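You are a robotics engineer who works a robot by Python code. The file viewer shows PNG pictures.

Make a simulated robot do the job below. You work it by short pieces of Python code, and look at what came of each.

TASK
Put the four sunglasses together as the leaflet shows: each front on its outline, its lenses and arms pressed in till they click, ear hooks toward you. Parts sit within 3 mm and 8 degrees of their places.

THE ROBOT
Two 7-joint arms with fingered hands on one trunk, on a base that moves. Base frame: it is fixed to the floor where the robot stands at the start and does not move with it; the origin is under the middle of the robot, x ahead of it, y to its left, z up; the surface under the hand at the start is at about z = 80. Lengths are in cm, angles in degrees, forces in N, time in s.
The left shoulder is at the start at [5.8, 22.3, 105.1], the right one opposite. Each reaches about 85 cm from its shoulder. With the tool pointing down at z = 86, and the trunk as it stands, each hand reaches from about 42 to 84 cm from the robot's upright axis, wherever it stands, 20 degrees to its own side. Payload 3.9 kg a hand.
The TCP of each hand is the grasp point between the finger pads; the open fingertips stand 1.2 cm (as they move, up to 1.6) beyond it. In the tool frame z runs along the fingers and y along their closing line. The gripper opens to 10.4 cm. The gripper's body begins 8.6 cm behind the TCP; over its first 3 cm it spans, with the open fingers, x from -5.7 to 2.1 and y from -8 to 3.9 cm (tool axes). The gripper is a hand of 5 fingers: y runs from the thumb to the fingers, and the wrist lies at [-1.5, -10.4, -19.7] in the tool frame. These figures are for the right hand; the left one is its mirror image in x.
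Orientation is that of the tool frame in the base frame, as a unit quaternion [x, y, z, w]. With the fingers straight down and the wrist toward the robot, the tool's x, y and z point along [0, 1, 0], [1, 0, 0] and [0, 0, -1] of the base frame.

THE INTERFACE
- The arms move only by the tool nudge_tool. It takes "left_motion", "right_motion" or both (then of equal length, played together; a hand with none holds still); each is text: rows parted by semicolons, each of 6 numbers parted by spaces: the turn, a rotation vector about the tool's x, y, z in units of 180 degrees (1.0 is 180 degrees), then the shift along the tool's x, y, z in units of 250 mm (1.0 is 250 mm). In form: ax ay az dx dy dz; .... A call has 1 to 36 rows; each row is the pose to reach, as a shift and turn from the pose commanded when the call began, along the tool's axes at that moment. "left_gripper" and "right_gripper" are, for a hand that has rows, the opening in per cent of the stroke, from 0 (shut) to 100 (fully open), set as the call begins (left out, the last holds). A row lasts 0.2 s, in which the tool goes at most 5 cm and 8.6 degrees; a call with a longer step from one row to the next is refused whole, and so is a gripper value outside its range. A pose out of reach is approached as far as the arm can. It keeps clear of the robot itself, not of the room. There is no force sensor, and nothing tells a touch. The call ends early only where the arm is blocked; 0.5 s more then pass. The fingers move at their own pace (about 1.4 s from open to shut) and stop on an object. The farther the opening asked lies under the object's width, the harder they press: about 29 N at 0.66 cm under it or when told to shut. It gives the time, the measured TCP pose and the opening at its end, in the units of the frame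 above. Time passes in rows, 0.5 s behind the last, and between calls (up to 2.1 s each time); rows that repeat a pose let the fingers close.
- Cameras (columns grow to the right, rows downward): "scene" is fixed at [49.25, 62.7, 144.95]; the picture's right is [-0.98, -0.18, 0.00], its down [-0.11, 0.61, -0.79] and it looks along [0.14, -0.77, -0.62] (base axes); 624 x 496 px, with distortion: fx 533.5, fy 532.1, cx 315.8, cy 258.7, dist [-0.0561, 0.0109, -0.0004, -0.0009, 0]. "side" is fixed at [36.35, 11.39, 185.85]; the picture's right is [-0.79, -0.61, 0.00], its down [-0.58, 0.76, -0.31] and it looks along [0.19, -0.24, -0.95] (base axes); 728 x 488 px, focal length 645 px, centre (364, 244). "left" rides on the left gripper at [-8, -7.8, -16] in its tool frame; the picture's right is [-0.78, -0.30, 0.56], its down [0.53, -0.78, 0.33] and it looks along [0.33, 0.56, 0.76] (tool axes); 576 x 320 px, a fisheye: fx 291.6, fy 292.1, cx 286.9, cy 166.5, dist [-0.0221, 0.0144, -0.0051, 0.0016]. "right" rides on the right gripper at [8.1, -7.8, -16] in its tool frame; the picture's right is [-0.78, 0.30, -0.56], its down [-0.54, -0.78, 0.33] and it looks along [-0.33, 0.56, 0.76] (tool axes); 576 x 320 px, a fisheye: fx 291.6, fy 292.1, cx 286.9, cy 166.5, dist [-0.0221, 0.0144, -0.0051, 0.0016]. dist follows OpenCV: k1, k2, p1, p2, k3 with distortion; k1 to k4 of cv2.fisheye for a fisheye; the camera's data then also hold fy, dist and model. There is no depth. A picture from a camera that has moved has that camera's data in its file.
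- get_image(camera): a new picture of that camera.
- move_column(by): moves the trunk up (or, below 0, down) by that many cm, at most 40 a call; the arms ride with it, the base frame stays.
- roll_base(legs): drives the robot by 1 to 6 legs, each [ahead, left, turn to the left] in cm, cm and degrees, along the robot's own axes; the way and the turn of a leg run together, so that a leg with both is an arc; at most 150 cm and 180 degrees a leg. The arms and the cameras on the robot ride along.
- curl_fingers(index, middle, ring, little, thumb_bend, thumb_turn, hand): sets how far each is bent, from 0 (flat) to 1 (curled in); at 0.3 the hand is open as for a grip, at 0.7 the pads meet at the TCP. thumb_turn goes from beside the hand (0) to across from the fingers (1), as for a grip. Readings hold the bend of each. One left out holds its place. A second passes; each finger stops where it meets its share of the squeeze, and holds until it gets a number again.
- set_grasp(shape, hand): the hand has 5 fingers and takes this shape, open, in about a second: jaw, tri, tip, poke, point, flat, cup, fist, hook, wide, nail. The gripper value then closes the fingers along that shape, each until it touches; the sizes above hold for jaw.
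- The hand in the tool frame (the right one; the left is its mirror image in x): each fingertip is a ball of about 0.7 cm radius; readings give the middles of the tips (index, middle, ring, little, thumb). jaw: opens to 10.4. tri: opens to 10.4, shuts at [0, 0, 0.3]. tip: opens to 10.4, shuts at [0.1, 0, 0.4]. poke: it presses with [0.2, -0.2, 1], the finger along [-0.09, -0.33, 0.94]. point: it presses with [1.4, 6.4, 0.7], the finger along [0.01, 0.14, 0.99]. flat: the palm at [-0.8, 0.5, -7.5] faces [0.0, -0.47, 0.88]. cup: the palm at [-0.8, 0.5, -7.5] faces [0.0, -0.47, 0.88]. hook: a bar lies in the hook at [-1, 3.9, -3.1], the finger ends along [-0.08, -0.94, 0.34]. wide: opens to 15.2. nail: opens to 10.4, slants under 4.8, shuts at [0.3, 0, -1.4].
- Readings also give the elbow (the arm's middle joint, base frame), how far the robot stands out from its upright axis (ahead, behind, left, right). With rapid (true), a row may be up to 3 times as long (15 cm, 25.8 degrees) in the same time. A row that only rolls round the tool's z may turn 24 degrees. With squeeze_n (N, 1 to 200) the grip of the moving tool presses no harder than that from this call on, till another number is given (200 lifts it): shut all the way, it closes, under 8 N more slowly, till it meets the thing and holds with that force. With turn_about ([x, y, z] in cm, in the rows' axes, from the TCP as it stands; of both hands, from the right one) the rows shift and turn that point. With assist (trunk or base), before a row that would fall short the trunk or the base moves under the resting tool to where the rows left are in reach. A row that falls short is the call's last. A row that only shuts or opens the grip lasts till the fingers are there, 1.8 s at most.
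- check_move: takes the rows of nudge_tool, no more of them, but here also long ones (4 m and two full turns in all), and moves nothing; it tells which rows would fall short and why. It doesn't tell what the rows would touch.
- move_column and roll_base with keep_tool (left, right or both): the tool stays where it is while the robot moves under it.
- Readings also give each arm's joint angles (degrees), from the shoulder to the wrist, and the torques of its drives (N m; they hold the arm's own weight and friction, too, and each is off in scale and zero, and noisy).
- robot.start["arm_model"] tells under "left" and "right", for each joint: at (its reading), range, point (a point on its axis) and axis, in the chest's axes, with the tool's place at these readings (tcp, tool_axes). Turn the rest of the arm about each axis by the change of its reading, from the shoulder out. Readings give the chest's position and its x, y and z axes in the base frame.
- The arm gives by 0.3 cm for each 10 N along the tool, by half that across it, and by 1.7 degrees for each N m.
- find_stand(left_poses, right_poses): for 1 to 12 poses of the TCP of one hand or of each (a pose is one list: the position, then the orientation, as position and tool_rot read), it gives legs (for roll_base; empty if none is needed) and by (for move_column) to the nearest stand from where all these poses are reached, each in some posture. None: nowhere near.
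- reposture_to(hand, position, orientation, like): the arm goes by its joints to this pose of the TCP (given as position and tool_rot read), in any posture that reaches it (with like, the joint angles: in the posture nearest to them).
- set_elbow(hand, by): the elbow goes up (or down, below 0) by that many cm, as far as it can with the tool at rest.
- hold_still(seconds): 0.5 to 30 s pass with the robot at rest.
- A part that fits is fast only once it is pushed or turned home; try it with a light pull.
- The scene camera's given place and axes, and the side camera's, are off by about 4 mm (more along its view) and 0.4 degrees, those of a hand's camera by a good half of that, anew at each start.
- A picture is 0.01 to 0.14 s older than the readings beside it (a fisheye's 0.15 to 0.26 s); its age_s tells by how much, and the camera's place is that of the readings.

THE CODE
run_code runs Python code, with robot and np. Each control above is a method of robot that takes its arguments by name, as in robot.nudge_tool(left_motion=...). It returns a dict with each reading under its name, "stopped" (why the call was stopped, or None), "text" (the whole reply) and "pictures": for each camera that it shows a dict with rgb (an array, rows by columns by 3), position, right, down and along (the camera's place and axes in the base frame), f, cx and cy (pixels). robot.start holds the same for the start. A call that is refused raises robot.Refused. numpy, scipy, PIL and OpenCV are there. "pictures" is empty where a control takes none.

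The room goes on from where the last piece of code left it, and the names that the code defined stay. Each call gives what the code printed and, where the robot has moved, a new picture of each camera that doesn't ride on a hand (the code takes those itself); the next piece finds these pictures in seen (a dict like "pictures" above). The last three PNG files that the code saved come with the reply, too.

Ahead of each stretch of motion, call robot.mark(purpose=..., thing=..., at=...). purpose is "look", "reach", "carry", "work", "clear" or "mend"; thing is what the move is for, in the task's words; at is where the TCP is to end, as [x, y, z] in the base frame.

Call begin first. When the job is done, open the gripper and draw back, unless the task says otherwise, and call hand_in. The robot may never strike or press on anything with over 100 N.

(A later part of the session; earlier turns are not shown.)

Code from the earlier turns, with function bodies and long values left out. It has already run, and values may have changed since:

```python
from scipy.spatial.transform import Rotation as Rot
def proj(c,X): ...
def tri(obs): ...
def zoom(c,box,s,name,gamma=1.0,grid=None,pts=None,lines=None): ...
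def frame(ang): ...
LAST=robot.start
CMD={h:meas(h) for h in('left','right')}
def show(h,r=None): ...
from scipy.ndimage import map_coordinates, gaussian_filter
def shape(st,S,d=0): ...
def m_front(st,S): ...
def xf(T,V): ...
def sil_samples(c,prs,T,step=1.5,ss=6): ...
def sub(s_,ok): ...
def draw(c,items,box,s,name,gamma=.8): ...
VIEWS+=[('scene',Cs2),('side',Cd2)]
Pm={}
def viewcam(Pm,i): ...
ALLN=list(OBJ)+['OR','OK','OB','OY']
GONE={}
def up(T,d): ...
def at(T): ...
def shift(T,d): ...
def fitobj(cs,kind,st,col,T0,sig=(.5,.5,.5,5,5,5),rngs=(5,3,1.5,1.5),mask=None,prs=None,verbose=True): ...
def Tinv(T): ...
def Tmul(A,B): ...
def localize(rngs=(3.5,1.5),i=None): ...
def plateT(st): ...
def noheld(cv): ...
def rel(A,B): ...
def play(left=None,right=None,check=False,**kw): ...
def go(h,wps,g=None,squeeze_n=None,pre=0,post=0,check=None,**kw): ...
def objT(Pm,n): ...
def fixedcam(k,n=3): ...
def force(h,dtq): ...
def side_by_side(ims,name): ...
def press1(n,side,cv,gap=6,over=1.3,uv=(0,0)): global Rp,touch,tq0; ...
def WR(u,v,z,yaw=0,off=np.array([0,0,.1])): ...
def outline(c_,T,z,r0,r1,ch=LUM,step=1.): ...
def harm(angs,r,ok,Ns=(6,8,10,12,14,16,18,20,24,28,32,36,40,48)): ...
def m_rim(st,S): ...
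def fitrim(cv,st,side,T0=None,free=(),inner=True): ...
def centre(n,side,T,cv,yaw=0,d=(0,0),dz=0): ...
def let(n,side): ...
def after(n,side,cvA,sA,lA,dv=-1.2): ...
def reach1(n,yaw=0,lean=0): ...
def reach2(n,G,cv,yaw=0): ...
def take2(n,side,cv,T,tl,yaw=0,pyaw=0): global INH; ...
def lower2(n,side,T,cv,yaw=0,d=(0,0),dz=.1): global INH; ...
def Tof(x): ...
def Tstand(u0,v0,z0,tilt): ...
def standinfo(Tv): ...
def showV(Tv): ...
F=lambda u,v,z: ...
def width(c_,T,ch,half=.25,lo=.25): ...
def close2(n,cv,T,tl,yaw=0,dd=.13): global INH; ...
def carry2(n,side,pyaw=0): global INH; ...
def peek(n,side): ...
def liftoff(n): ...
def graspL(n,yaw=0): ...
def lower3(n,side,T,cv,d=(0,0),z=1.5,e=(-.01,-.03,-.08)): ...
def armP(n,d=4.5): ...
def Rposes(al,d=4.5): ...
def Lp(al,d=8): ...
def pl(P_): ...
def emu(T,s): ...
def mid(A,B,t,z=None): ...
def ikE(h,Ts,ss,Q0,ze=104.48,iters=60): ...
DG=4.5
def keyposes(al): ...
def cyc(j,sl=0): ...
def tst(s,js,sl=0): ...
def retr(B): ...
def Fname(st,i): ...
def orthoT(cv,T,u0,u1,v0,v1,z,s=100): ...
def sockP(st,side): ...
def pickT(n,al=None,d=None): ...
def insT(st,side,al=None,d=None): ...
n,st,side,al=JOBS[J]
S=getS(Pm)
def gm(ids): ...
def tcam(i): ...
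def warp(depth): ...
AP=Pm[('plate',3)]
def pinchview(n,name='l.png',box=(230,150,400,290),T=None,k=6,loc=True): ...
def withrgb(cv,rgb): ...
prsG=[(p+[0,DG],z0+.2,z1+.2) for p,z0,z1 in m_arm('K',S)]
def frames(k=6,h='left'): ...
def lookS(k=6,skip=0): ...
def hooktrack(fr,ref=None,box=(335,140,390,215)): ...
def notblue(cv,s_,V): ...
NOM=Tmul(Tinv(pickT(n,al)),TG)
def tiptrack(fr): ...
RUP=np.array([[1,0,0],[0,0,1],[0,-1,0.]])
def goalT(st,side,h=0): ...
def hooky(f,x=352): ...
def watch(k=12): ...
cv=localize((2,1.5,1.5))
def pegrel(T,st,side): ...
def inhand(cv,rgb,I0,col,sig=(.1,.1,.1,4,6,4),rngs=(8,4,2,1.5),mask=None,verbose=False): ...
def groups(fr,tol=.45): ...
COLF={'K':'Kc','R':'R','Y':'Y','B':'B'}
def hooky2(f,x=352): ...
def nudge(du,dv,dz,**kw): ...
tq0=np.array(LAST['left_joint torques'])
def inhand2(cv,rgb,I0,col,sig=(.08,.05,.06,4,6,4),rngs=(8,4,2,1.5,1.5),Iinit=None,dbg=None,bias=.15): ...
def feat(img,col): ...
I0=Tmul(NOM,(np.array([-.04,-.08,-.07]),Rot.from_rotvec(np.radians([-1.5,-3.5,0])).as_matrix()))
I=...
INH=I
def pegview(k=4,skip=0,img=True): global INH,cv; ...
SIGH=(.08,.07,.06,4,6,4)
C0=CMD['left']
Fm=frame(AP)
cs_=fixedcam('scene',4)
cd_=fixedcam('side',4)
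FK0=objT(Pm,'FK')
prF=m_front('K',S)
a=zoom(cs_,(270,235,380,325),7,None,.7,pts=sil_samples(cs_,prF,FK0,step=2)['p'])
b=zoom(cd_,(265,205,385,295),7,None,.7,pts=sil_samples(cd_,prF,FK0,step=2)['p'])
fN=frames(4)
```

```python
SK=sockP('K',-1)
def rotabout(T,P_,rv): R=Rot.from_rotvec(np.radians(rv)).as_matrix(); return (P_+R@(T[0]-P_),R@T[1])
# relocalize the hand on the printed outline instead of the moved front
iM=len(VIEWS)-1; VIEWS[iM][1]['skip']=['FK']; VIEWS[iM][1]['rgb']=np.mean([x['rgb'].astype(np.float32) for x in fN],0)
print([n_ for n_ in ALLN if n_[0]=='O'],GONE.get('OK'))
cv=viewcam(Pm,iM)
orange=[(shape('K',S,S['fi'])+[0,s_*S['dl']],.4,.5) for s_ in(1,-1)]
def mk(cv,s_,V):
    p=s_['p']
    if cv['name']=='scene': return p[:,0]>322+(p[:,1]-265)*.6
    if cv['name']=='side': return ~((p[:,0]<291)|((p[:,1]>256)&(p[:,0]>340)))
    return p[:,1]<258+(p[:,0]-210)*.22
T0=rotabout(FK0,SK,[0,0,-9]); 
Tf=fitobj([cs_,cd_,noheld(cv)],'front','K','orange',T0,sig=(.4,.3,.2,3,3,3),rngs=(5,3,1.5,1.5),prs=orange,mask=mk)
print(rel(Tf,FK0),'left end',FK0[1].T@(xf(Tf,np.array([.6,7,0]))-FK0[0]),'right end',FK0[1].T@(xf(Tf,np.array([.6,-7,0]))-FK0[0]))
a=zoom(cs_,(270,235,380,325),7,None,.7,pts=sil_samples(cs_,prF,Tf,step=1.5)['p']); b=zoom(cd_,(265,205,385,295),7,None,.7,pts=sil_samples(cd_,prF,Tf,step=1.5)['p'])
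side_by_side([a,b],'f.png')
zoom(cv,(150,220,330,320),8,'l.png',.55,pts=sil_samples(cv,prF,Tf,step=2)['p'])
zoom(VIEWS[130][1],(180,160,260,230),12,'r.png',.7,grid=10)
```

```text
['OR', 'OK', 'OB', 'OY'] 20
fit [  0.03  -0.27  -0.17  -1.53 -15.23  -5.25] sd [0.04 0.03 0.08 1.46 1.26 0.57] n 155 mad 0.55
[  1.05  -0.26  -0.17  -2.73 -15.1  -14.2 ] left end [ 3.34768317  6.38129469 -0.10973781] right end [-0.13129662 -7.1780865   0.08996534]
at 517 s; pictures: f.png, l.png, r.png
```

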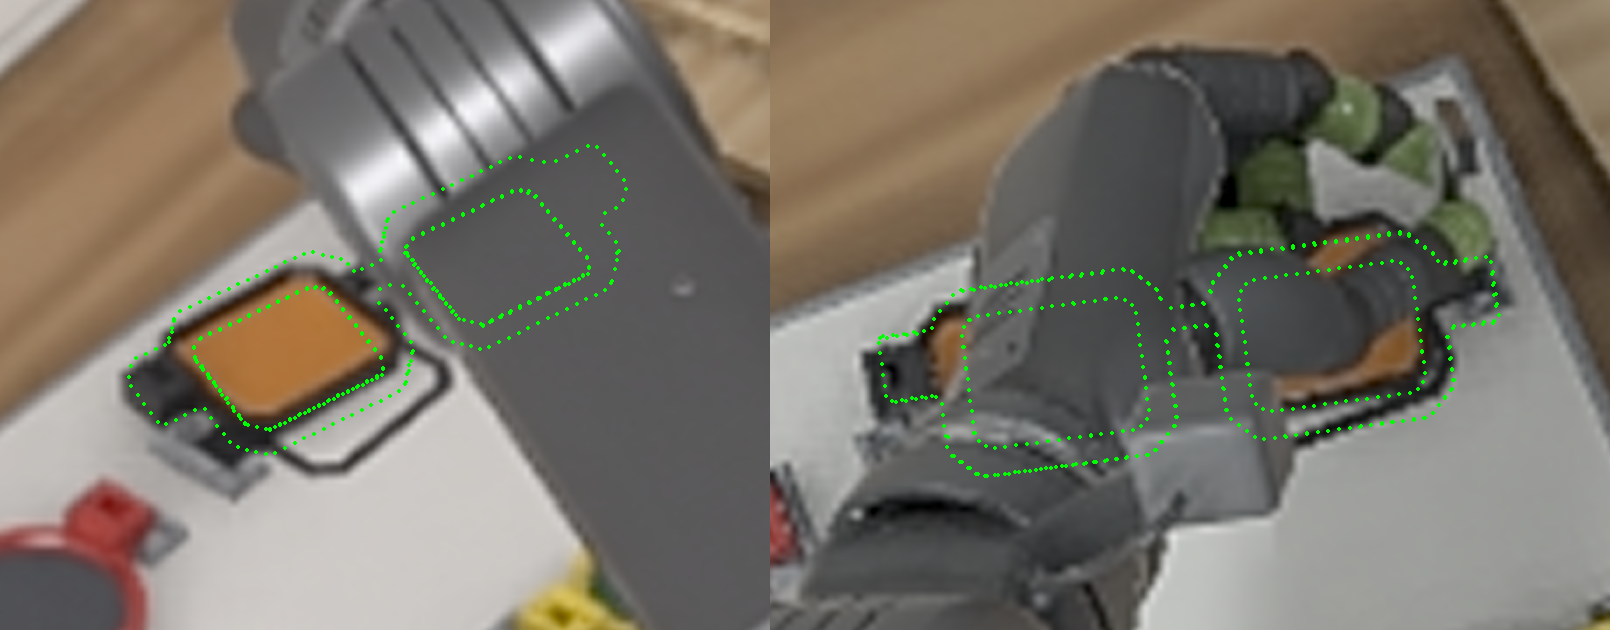

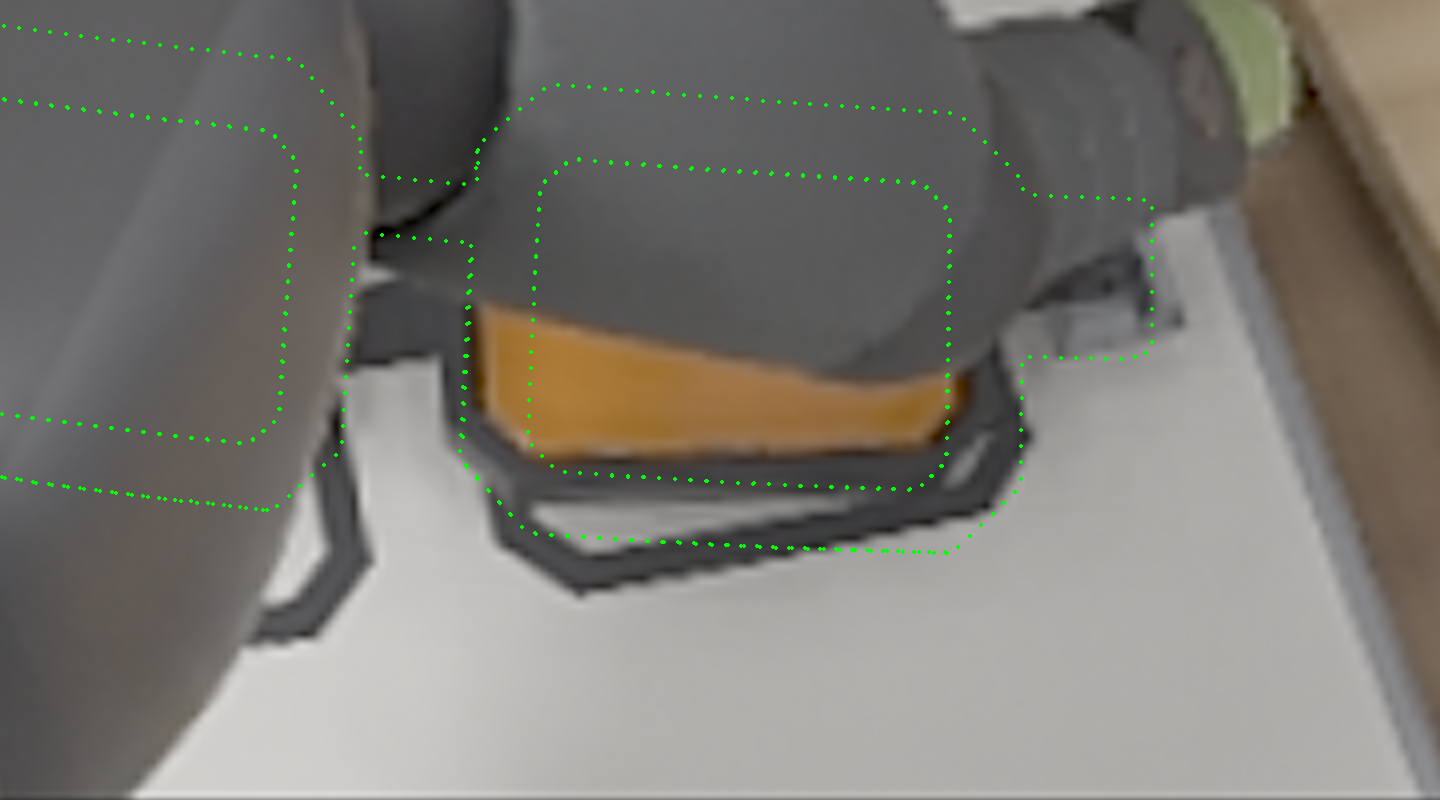

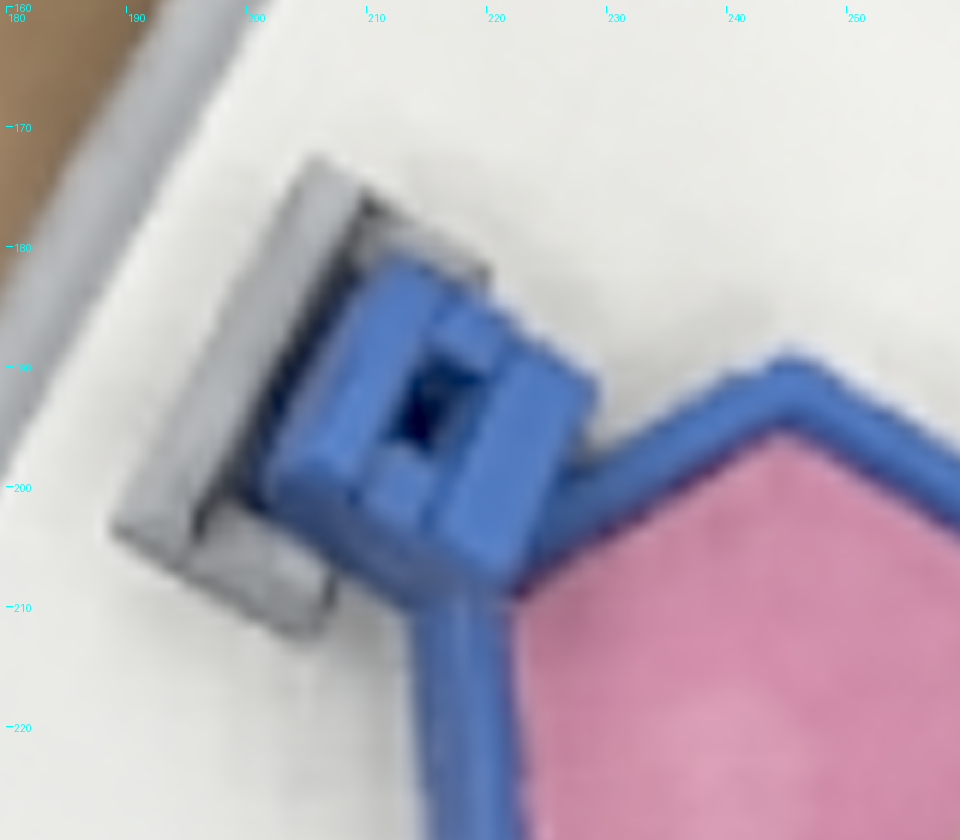

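```python
Z=lambda o,p,s=7:np.array(o)+np.array(p)/s-.5
X=tri([(cs_,Z((270,235),(158,376))),(cd_,Z((265,205),(120,380)))]); print(X); X=X[0] if isinstance(X,tuple) else X
print(FK0[1].T@(X-FK0[0]))
best=[]
def score(T):
    s=0
    for c_ in(cs_,cd_,noheld(cv)):
        s_=sil_samples(c_,orange,T,step=1.0); s_=sub(s_,~mk(c_,s_,None)); F=feat(c_['rgb'],'orange'); g=lambda p:map_coordinates(F,[p[:,1],p[:,0]],order=1,mode='nearest')
        s+=np.sum(g(s_['p']-s_['n'])-g(s_['p']+s_['n']))
    return s
for yaw in(-7,-8,-9,-10,-11):
    for rx in(0,2,4,6):
        for ry in(-3,0,3):
            T=rotabout(FK0,SK-[0,0,.94],frame(AP)@np.array([rx,ry,yaw])); best.append((score(T),yaw,rx,ry,T))
best.sort(key=lambda t:-t[0]); print([(round(b[0]),)+b[1:4] for b in best[:5]])
Tf=fitobj([cs_,cd_,noheld(cv)],'front','K','orange',best[0][4],sig=(.2,.2,.2,2,2,1),rngs=(2.5,1.5,1.5),prs=orange,mask=mk)
print(rel(Tf,FK0),'left end',FK0[1].T@(xf(Tf,np.array([.6,7,0]))-FK0[0]),'right end',FK0[1].T@(xf(Tf,np.array([.6,-7,0]))-FK0[0]))
a=zoom(cs_,(270,235,380,325),7,None,.7,pts=sil_samples(cs_,prF,Tf,step=1.5)['p']); b=zoom(cd_,(265,205,385,295),7,None,.7,pts=sil_samples(cd_,prF,Tf,step=1.5)['p'])
side_by_side([a,b],'f.png')
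zoom(cv,(150,220,330,320),8,'l.png',.55,pts=sil_samples(cv,prF,Tf,step=2)['p'])
```

```text
(array([65.71640306, -4.88701762, 83.01560367]), [array([0.3, 0.1]), array([-0.3, -0.2])])
[2.80788744 6.74454229 1.18088542]
[(8557, -11, 2, -3), (8546, -11, 2, 0), (8356, -10, 2, -3), (8040, -11, 2, 3), (7700, -11, 0, -3)]
fit [-0.13  0.03 -0.06  1.59  2.13 -0.67] sd [0.03 0.02 0.07 0.83 0.92 0.42] n 128 mad 0.37
[  1.17   0.04   0.17   3.81  -1.01 -11.59] left end [3.15926373 6.76526679 0.65331313] right end [ 0.35787203 -6.91877191 -0.29499563]
at 517 s; pictures: f.png, l.png
```

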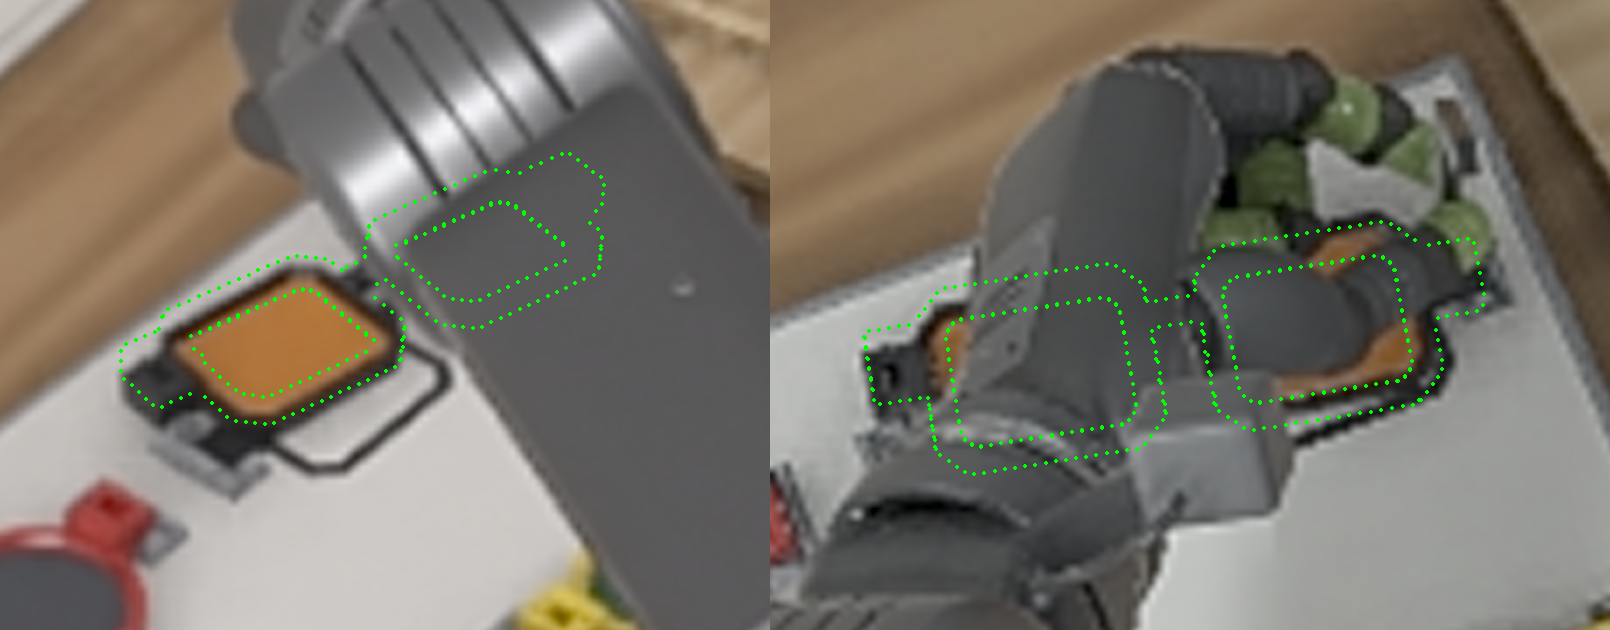

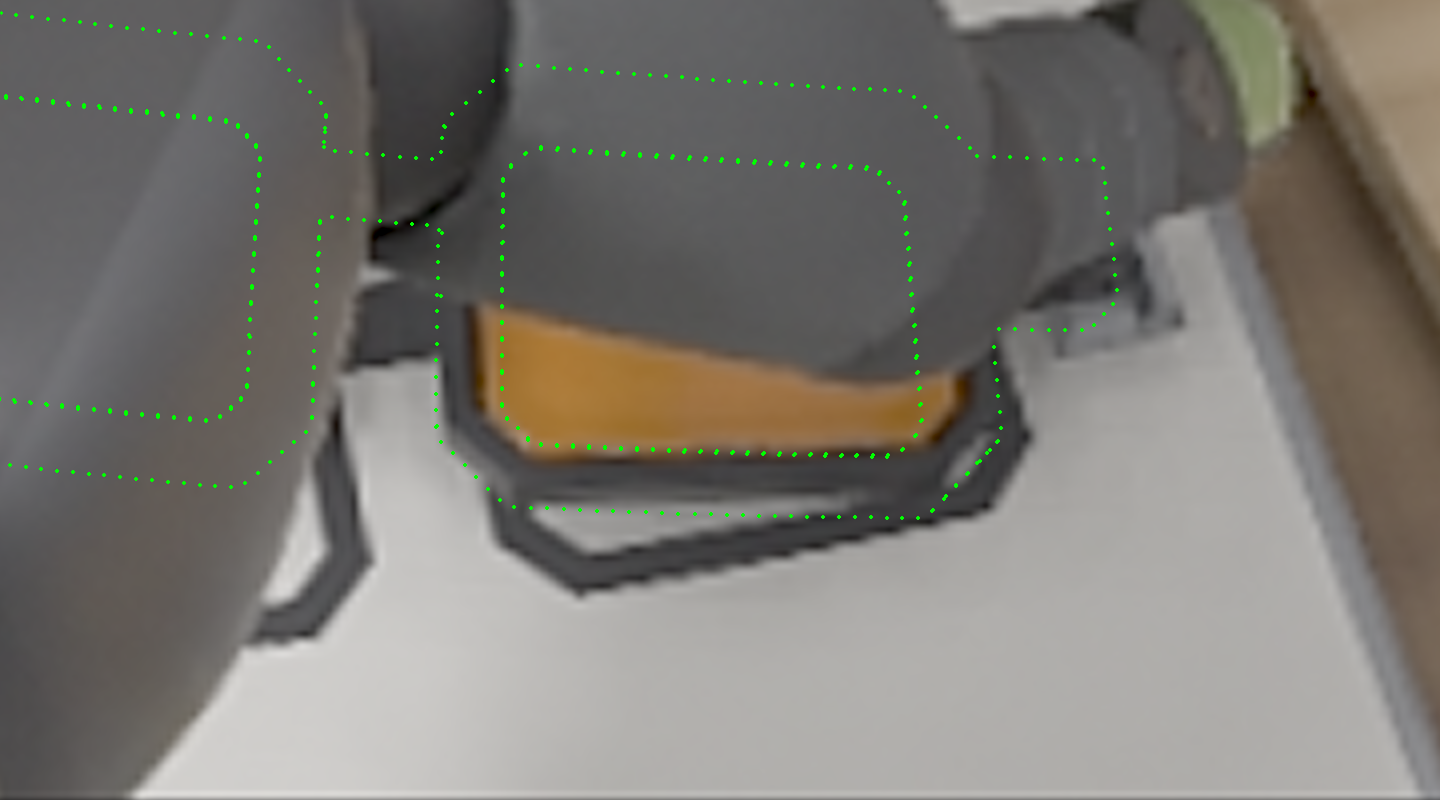

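```python
_feat2=globals().get('_feat2',feat)
def feat(img,col):
    if col=='oR': return np.asarray(img,np.float32)[...,0]
    return _feat2(img,col)
for k in('scene','side','left'): Pm[('bias',k,'oR')]=0.
PV=np.array([.61,-6.72,0]); sh=lambda prs:[(p-PV[:2],z0,z1) for p,z0,z1 in prs]
orange=[(shape('K',S,S['fi']-.03)+[0,s_*S['dl']],.5,.52) for s_ in(1,-1)]
TP=(xf(FK0,PV),FK0[1]); T0=(TP[0],TP[1]@Rot.from_rotvec(np.radians([1,0,-9.3])).as_matrix())
Tp=fitobj([cs_,cd_,noheld(cv)],'front','K','oR',T0,sig=(.1,.1,.03,1.5,1.5,1),rngs=(2,1.5,1.5),prs=sh(orange),mask=mk)
print(rel(Tp,TP)); Tf=Tmul(Tp,(-PV,np.eye(3)))
print('left end',FK0[1].T@(xf(Tf,np.array([.6,7,0]))-FK0[0]))
a=zoom(cs_,(270,235,380,325),7,None,.7,pts=np.r_[sil_samples(cs_,prF,Tf,step=1.5)['p']]); b=zoom(cd_,(265,205,385,295),7,None,.7,pts=sil_samples(cd_,prF,Tf,step=1.5)['p'])
side_by_side([a,b],'f.png')
zoom(cv,(150,220,330,320),8,'l.png',.55,pts=np.r_[sil_samples(cv,prF,Tf,step=2)['p'],sil_samples(cv,orange,Tf,step=2)['p']])
# bracket height from two close right-camera views of the blue front's left bracket
for i in(130,65): 
    c_=viewcam(Pm,i); T=plateT('B'); L=[proj(c_,xf(T,np.array([[-.65,7.9,z] for z in(0,.2,.4,.6)])))]
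    print(i,np.round(L[0],1).tolist())
```

```text
fit [ 0.02  0.07 -0.02 -0.84  1.83 -0.18] sd [0.03 0.02 0.03 0.23 0.58 0.28] n 229 mad 0.16
[ 0.03  0.07 -0.02  0.31  1.89 -9.46]
left end [2.89086026 6.8815376  0.01750614]
130 [[190.7, 202.9], [191.4, 202.2], [192.2, 201.5], [193.0, 200.8]]
65 [[101.9, 296.9], [101.9, 297.1], [101.8, 297.4], [101.7, 297.7]]
at 517 s; pictures: f.png, l.png
```

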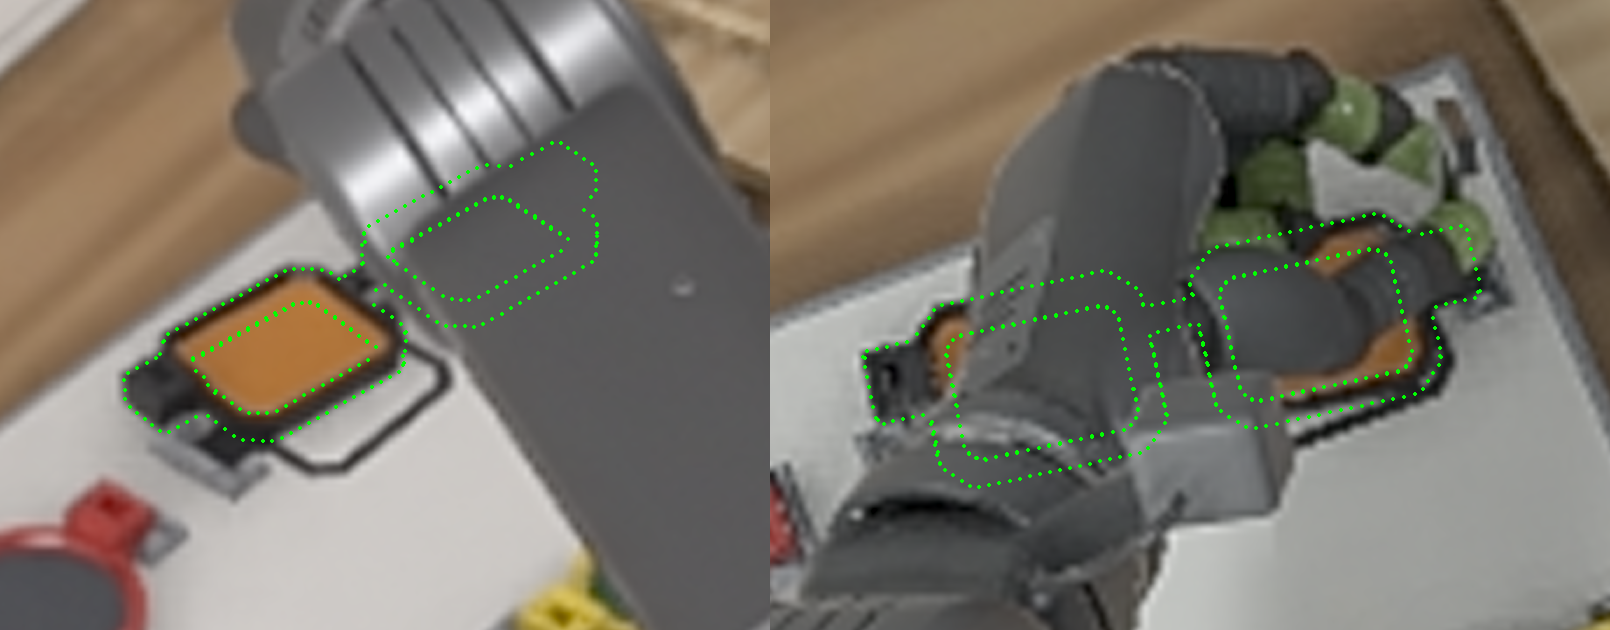

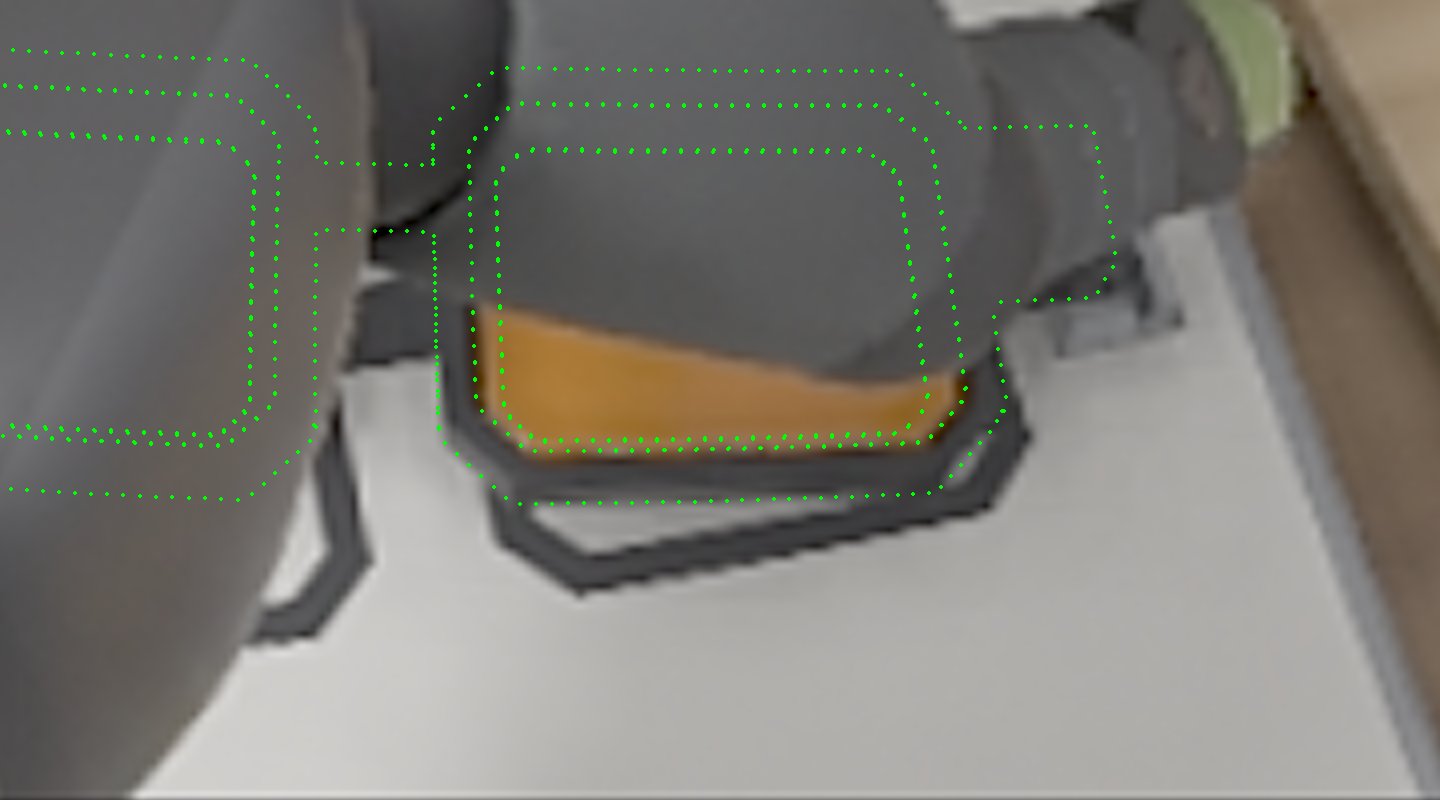

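```python
robot.mark(purpose='mend',thing='black front',at=at(CMD['left']))
PIV=xf(FK0,np.array([.6,-7.3,0])); C1=up(CMD['left'],.45); C2=rotabout(C1,PIV,frame(AP)@np.array([4,0,0]))
go('left',[C1,C2],vmax=.25,wmax=1.2,acc=.15,rnd=.2,post=2)
def frontfit(T0,sig=(.15,.15,.1,2.5,2,2.5),rngs=(3,2,1.5,1.5),search=True):
    global cs_,cd_,cv,Tp,Tf
    cs_=fixedcam('scene',3); cd_=fixedcam('side',3); c,fr=lookS(3); c['held']=[(prsG,INH)]; c['skip']=['FK']; cv=localize()
    def sc(T):
        s=0
        for c_ in(cs_,cd_):
            s_=sil_samples(c_,sh(orange),T,step=1.0); s_=sub(s_,~mk(c_,s_,None)); F=feat(c_['rgb'],'orange'); g=lambda p:map_coordinates(F,[p[:,1],p[:,0]],order=1,mode='nearest'); s+=np.sum(g(s_['p']-1.5*s_['n'])-g(s_['p']+1.5*s_['n']))
        return s
    if search:
        L=[(sc((TP[0],TP[1]@Rot.from_rotvec(np.radians([rx,0,yw])).as_matrix())),rx,yw) for rx in(0,2,4,6) for yw in np.arange(-12,5,1.5)]; L.sort(reverse=True); print(L[:3]); T0=(TP[0],TP[1]@Rot.from_rotvec(np.radians([L[0][1],0,L[0][2]])).as_matrix())
    Tp=fitobj([cs_,cd_,noheld(cv)],'front','K','oR',T0,sig=sig,rngs=rngs,prs=sh(orange),mask=mk); Tf=Tmul(Tp,(-PV,np.eye(3)))
    print('right end',rel(Tp,TP),'left end',np.round(FK0[1].T@(xf(Tf,np.array([.6,7,0]))-FK0[0]),2))
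    a=zoom(cs_,(270,235,380,325),7,None,.7,pts=np.r_[sil_samples(cs_,prF,Tf,step=2)['p']]); b=zoom(cd_,(265,205,385,295),7,None,.7,pts=sil_samples(cd_,prF,Tf,step=2)['p'])
    side_by_side([a,b],'f.png')
    I=inhand2(cv,c['rgb'],(I0[0],INH[1]),'Kc',sig=(.1,.1,.1,4,8,4),rngs=(12,8,4,2,1.5)); T=Tmul(cv['pose'],I)
    print('inh',rel(I,NOM),'arm vs front',rel(T,(xf(Tf,np.array([.61,-6.72,.94+DG])),Tf[1]@RUP)),'F',force('left',np.array(LAST['left_joint torques'])-tq0))
    zoom(cv,(150,135,390,320),6,'l.png',.55,pts=np.r_[sil_samples(cv,prF,Tf,step=3)['p'],sil_samples(cv,prsG,T,step=3)['p']]); return I
INH=frontfit(Tp)
```

```text
left t 519.1 pos [ 57.09 -15.25  87.79] meas-cmd [-0.06 -0.06  0.12] [-0.05  0.01 -0.02] w 0.42 q [123.2, 110.8, -114.6, 116.2, 101.1, -37.2, 36.7]
n 804 mad 0.355 step 0.003
view 144 [-0.03 -0.06 -0.1  -0.01  0.01 -0.03] true-cmd [-0.1  -0.09  0.03 -0.12 -0.04  0.01]
[(np.float32(10024.754), 4, np.float64(1.5)), (np.float32(9370.915), 6, np.float64(3.0)), (np.float32(9320.466), 2, np.float64(0.0))]
fit [ 0.16  0.07 -0.15  0.45  2.58  3.35] sd [0.04 0.02 0.07 0.42 0.71 0.29] n 192 mad 0.22
right end [ 0.16  0.08 -0.15  4.42  2.47  4.94] left end [-0.4   6.99  0.93]
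inh [-0.11 -0.2  -0.04 -2.5  -4.64 -0.73] arm vs front [-0.54 -0.55  0.18 -1.37  4.79 -2.57] F [-0.4 -1.   0.4]
at 524 s; pictures: scene, side, f.png, l.png
```

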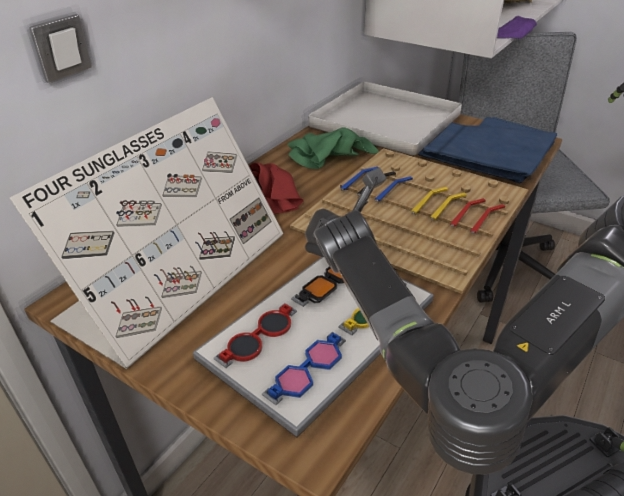

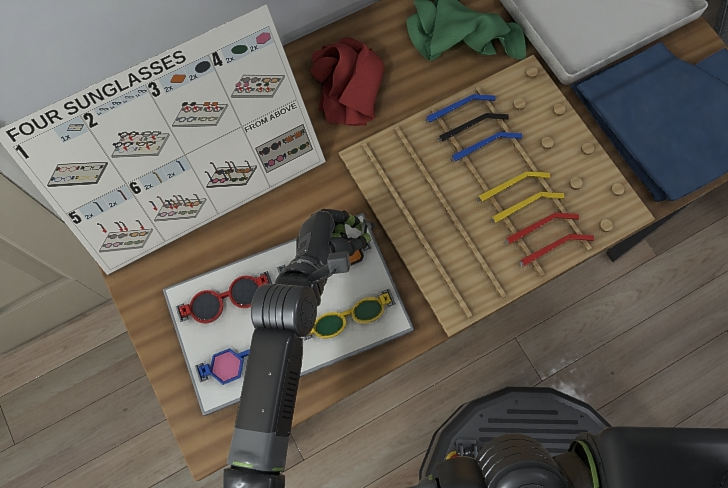

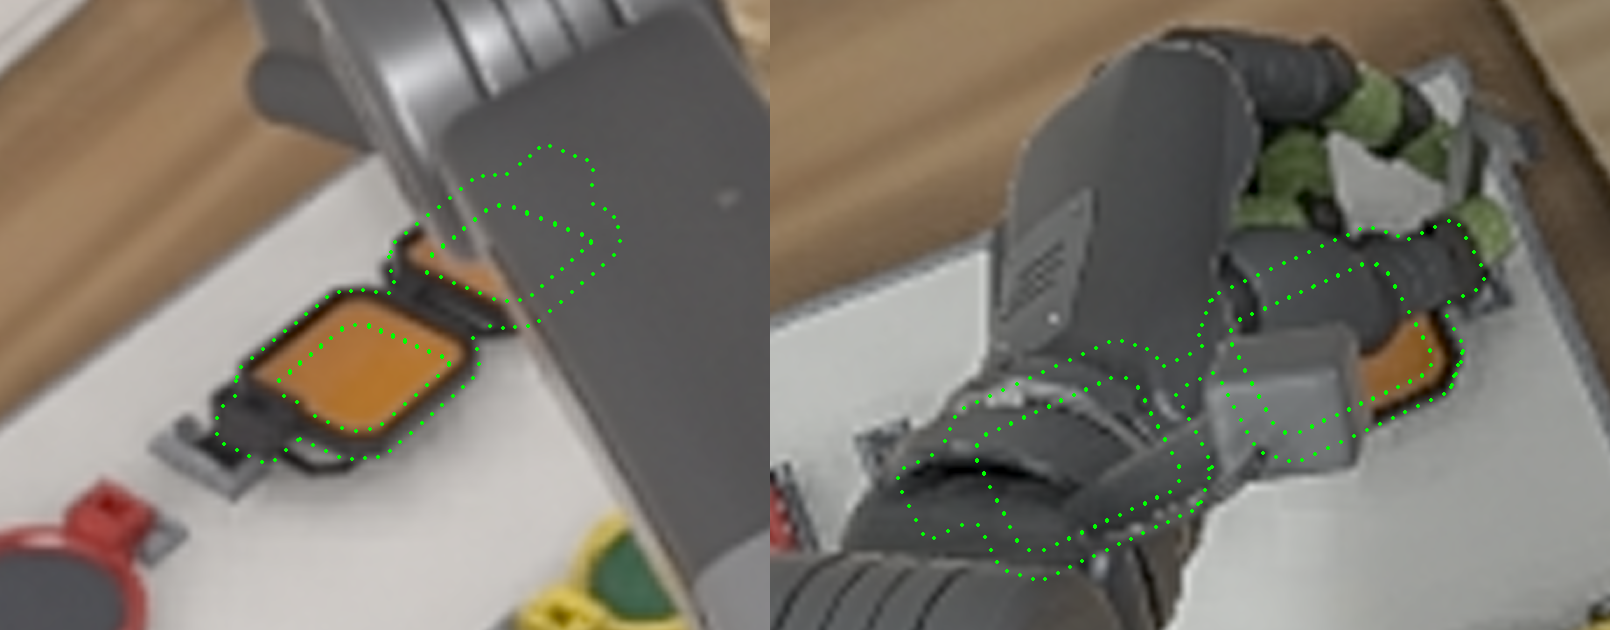

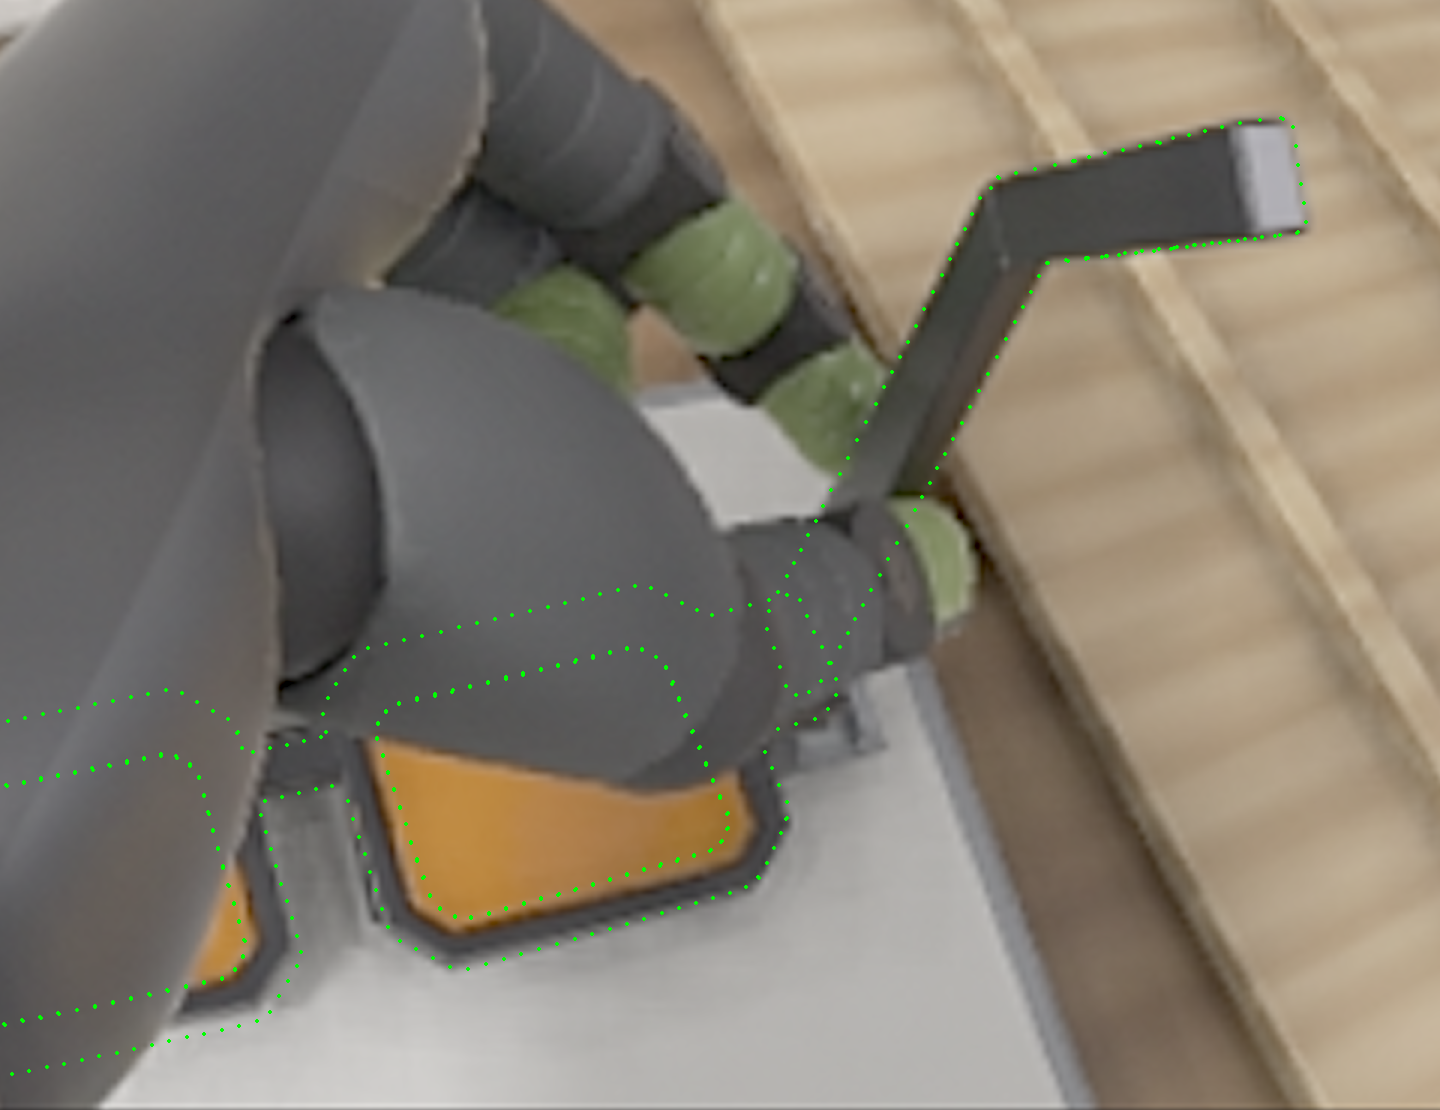

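```python
def mk(cv,s_,V):
    p=s_['p']
    if cv['name']=='scene': return p[:,0]>334+(p[:,1]-268)*.65
    if cv['name']=='side': return ~((p[:,1]>250)&(p[:,0]>351))
    return (p[:,1]<261+(p[:,0]-210)*.2)|((p[:,0]<196)&(p[:,0]<192-(p[:,1]-278)*.42))
for it in range(2):
    Tp=fitobj([cs_,cd_,noheld(cv)],'front','K','oR',Tp if it else (TP[0],TP[1]@Rot.from_rotvec(np.radians([4,0,2.5])).as_matrix()),sig=(.15,.15,.1,2,2,2),rngs=(3,2,1.5,1.5),prs=sh(orange),mask=mk); Tf=Tmul(Tp,(-PV,np.eye(3)))
    print('right end',rel(Tp,TP),'left end',np.round(FK0[1].T@(xf(Tf,np.array([.6,7,0]))-FK0[0]),2))
T=Tmul(cv['pose'],INH); print('arm vs front',rel(T,(xf(Tf,np.array([.61,-6.72,.94+DG])),Tf[1]@RUP)),'arm vs goal',rel(T,goalT('K',-1)))
a=zoom(cs_,(280,255,350,315),11,None,.7,pts=np.r_[sil_samples(cs_,prF,Tf,step=1.5)['p'],sil_samples(cs_,orange,Tf,step=1.5)['p']]); b=zoom(cd_,(325,205,385,275),10,None,.7,pts=np.r_[sil_samples(cd_,orange,Tf,step=2)['p'],sil_samples(cd_,prsG,T,step=1)['p']])
side_by_side([a,b],'f.png')
zoom(cv,(150,220,330,320),8,'l.png',.55,pts=np.r_[sil_samples(cv,prF,Tf,step=2)['p'],sil_samples(cv,orange,Tf,step=2)['p']])
```

```text
fit [ 0.15  0.06 -0.07  0.12  2.12  2.28] sd [0.03 0.02 0.05 0.37 0.66 0.28] n 242 mad 0.28
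right end [ 0.15  0.07 -0.07  4.07  2.04  4.85] left end [-0.39  6.99  0.92]
fit [ 0.04  0.01 -0.05  0.41 -0.01  0.3 ] sd [0.03 0.01 0.05 0.34 0.65 0.28] n 248 mad 0.27
right end [ 0.18  0.09 -0.12  4.49  2.04  5.14] left end [-0.43  6.99  0.97]
arm vs front [-0.52 -0.53  0.18 -1.44  5.   -2.15] arm vs goal [-0.12 -0.41 -0.23  3.05 -0.08  0.02]
at 524 s; pictures: f.png, l.png
```

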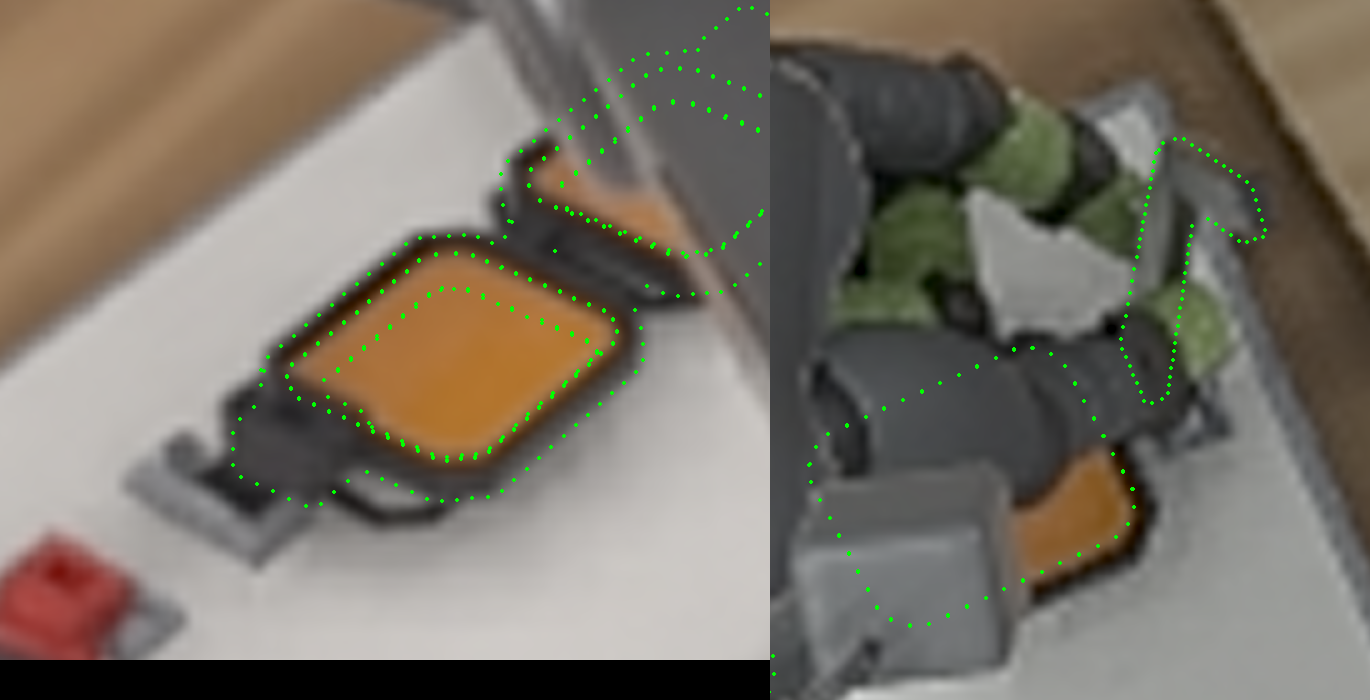

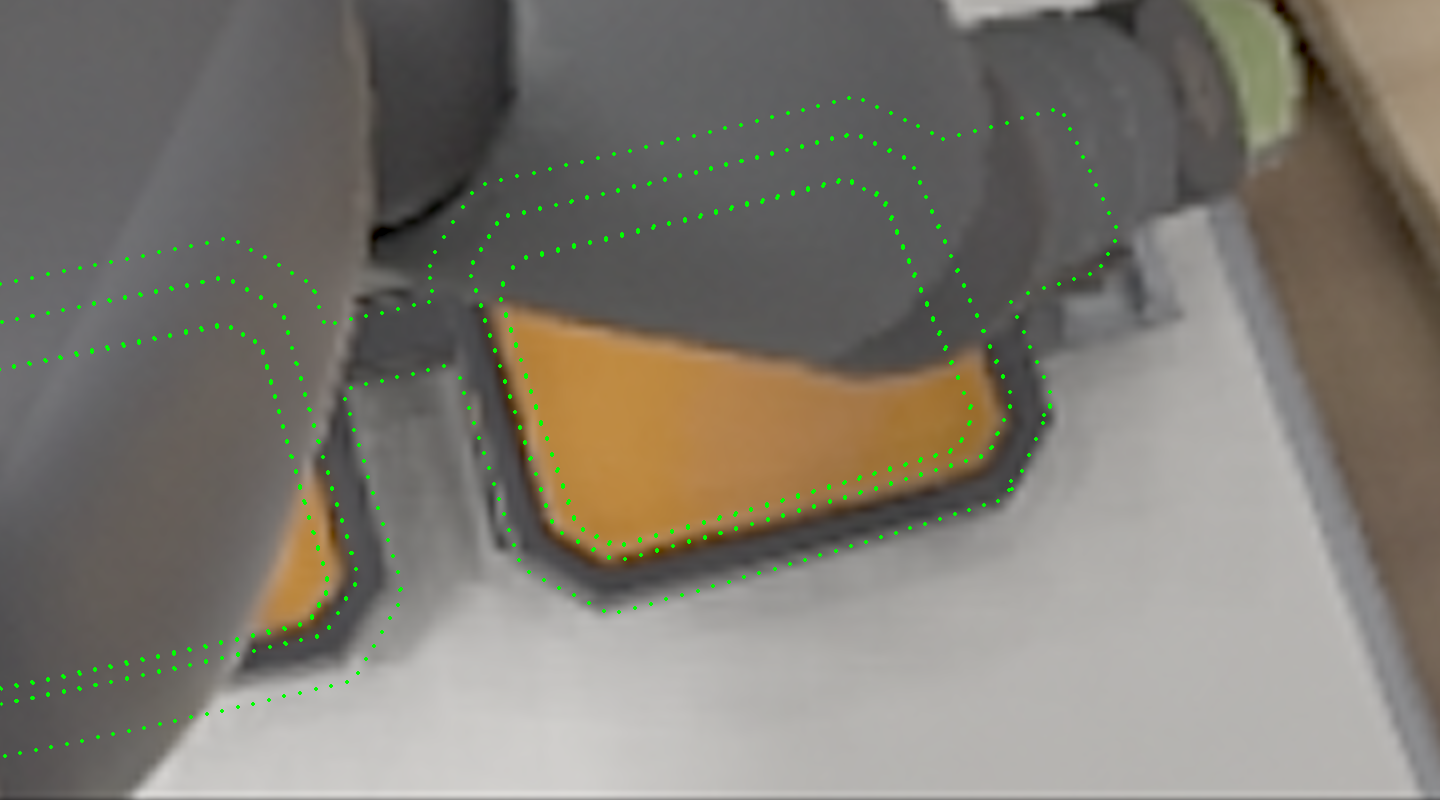

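```python
HOME=(np.array([.61,-6.72,.94+DG]),RUP)
fN=frames(6); print([round(hooky2(x),1) for x in fN]); cs_=fixedcam('scene',2); f2=frames(1); print(round(hooky2(f2[0]),1))
rgb=np.mean([fN[i]['rgb'] for i in groups(fN)[1]],0); cvn=withrgb(cv,rgb)
I=inhand2(cv,rgb,(I0[0],INH[1]),'Kc',sig=(.1,.1,.1,4,8,4)); T=Tmul(cv['pose'],I); Tr=Tmul(T,Tinv(HOME)); print(rel(I,NOM),rel(Tr,FK0))
Tp1=fitobj([noheld(cvn),cs_],'front','K','oR',Tp,sig=(.3,.3,.3,3,3,3),rngs=(3,2,1.5,1.5),prs=sh(orange),mask=mk); Tf1=Tmul(Tp1,(-PV,np.eye(3))); print(rel(Tp1,TP))
ims=[]
for T_ in(Tr,Tf1): ims.append(zoom(cvn,(170,240,310,320),5.5,None,.55,pts=sil_samples(cv,orange,T_,step=2)['p']))
side_by_side(ims,'l.png')
side_by_side([zoom(cs_,(280,255,350,315),11,None,.7,pts=np.r_[sil_samples(cs_,prF,T_,step=1.5)['p'],sil_samples(cs_,orange,T_,step=1.5)['p']]) for T_ in(Tr,Tf1)],'f.png')
```

```text
[166.0, 166.0, 166.1, 166.1, 166.2, 166.2]
166.2
[-0.1  -0.22 -0.03 -3.02 -3.71 -1.12] [ 0.02  0.    0.73  2.51 -0.3  -0.86]
fit [-0.17 -0.15  0.05 -1.66 -0.55 -3.76] sd [0.04 0.01 0.06 0.38 0.66 0.31] n 220 mad 0.14
[ 0.02 -0.07 -0.08  2.78  1.56  1.39]
at 531 s; pictures: l.png, f.png
```

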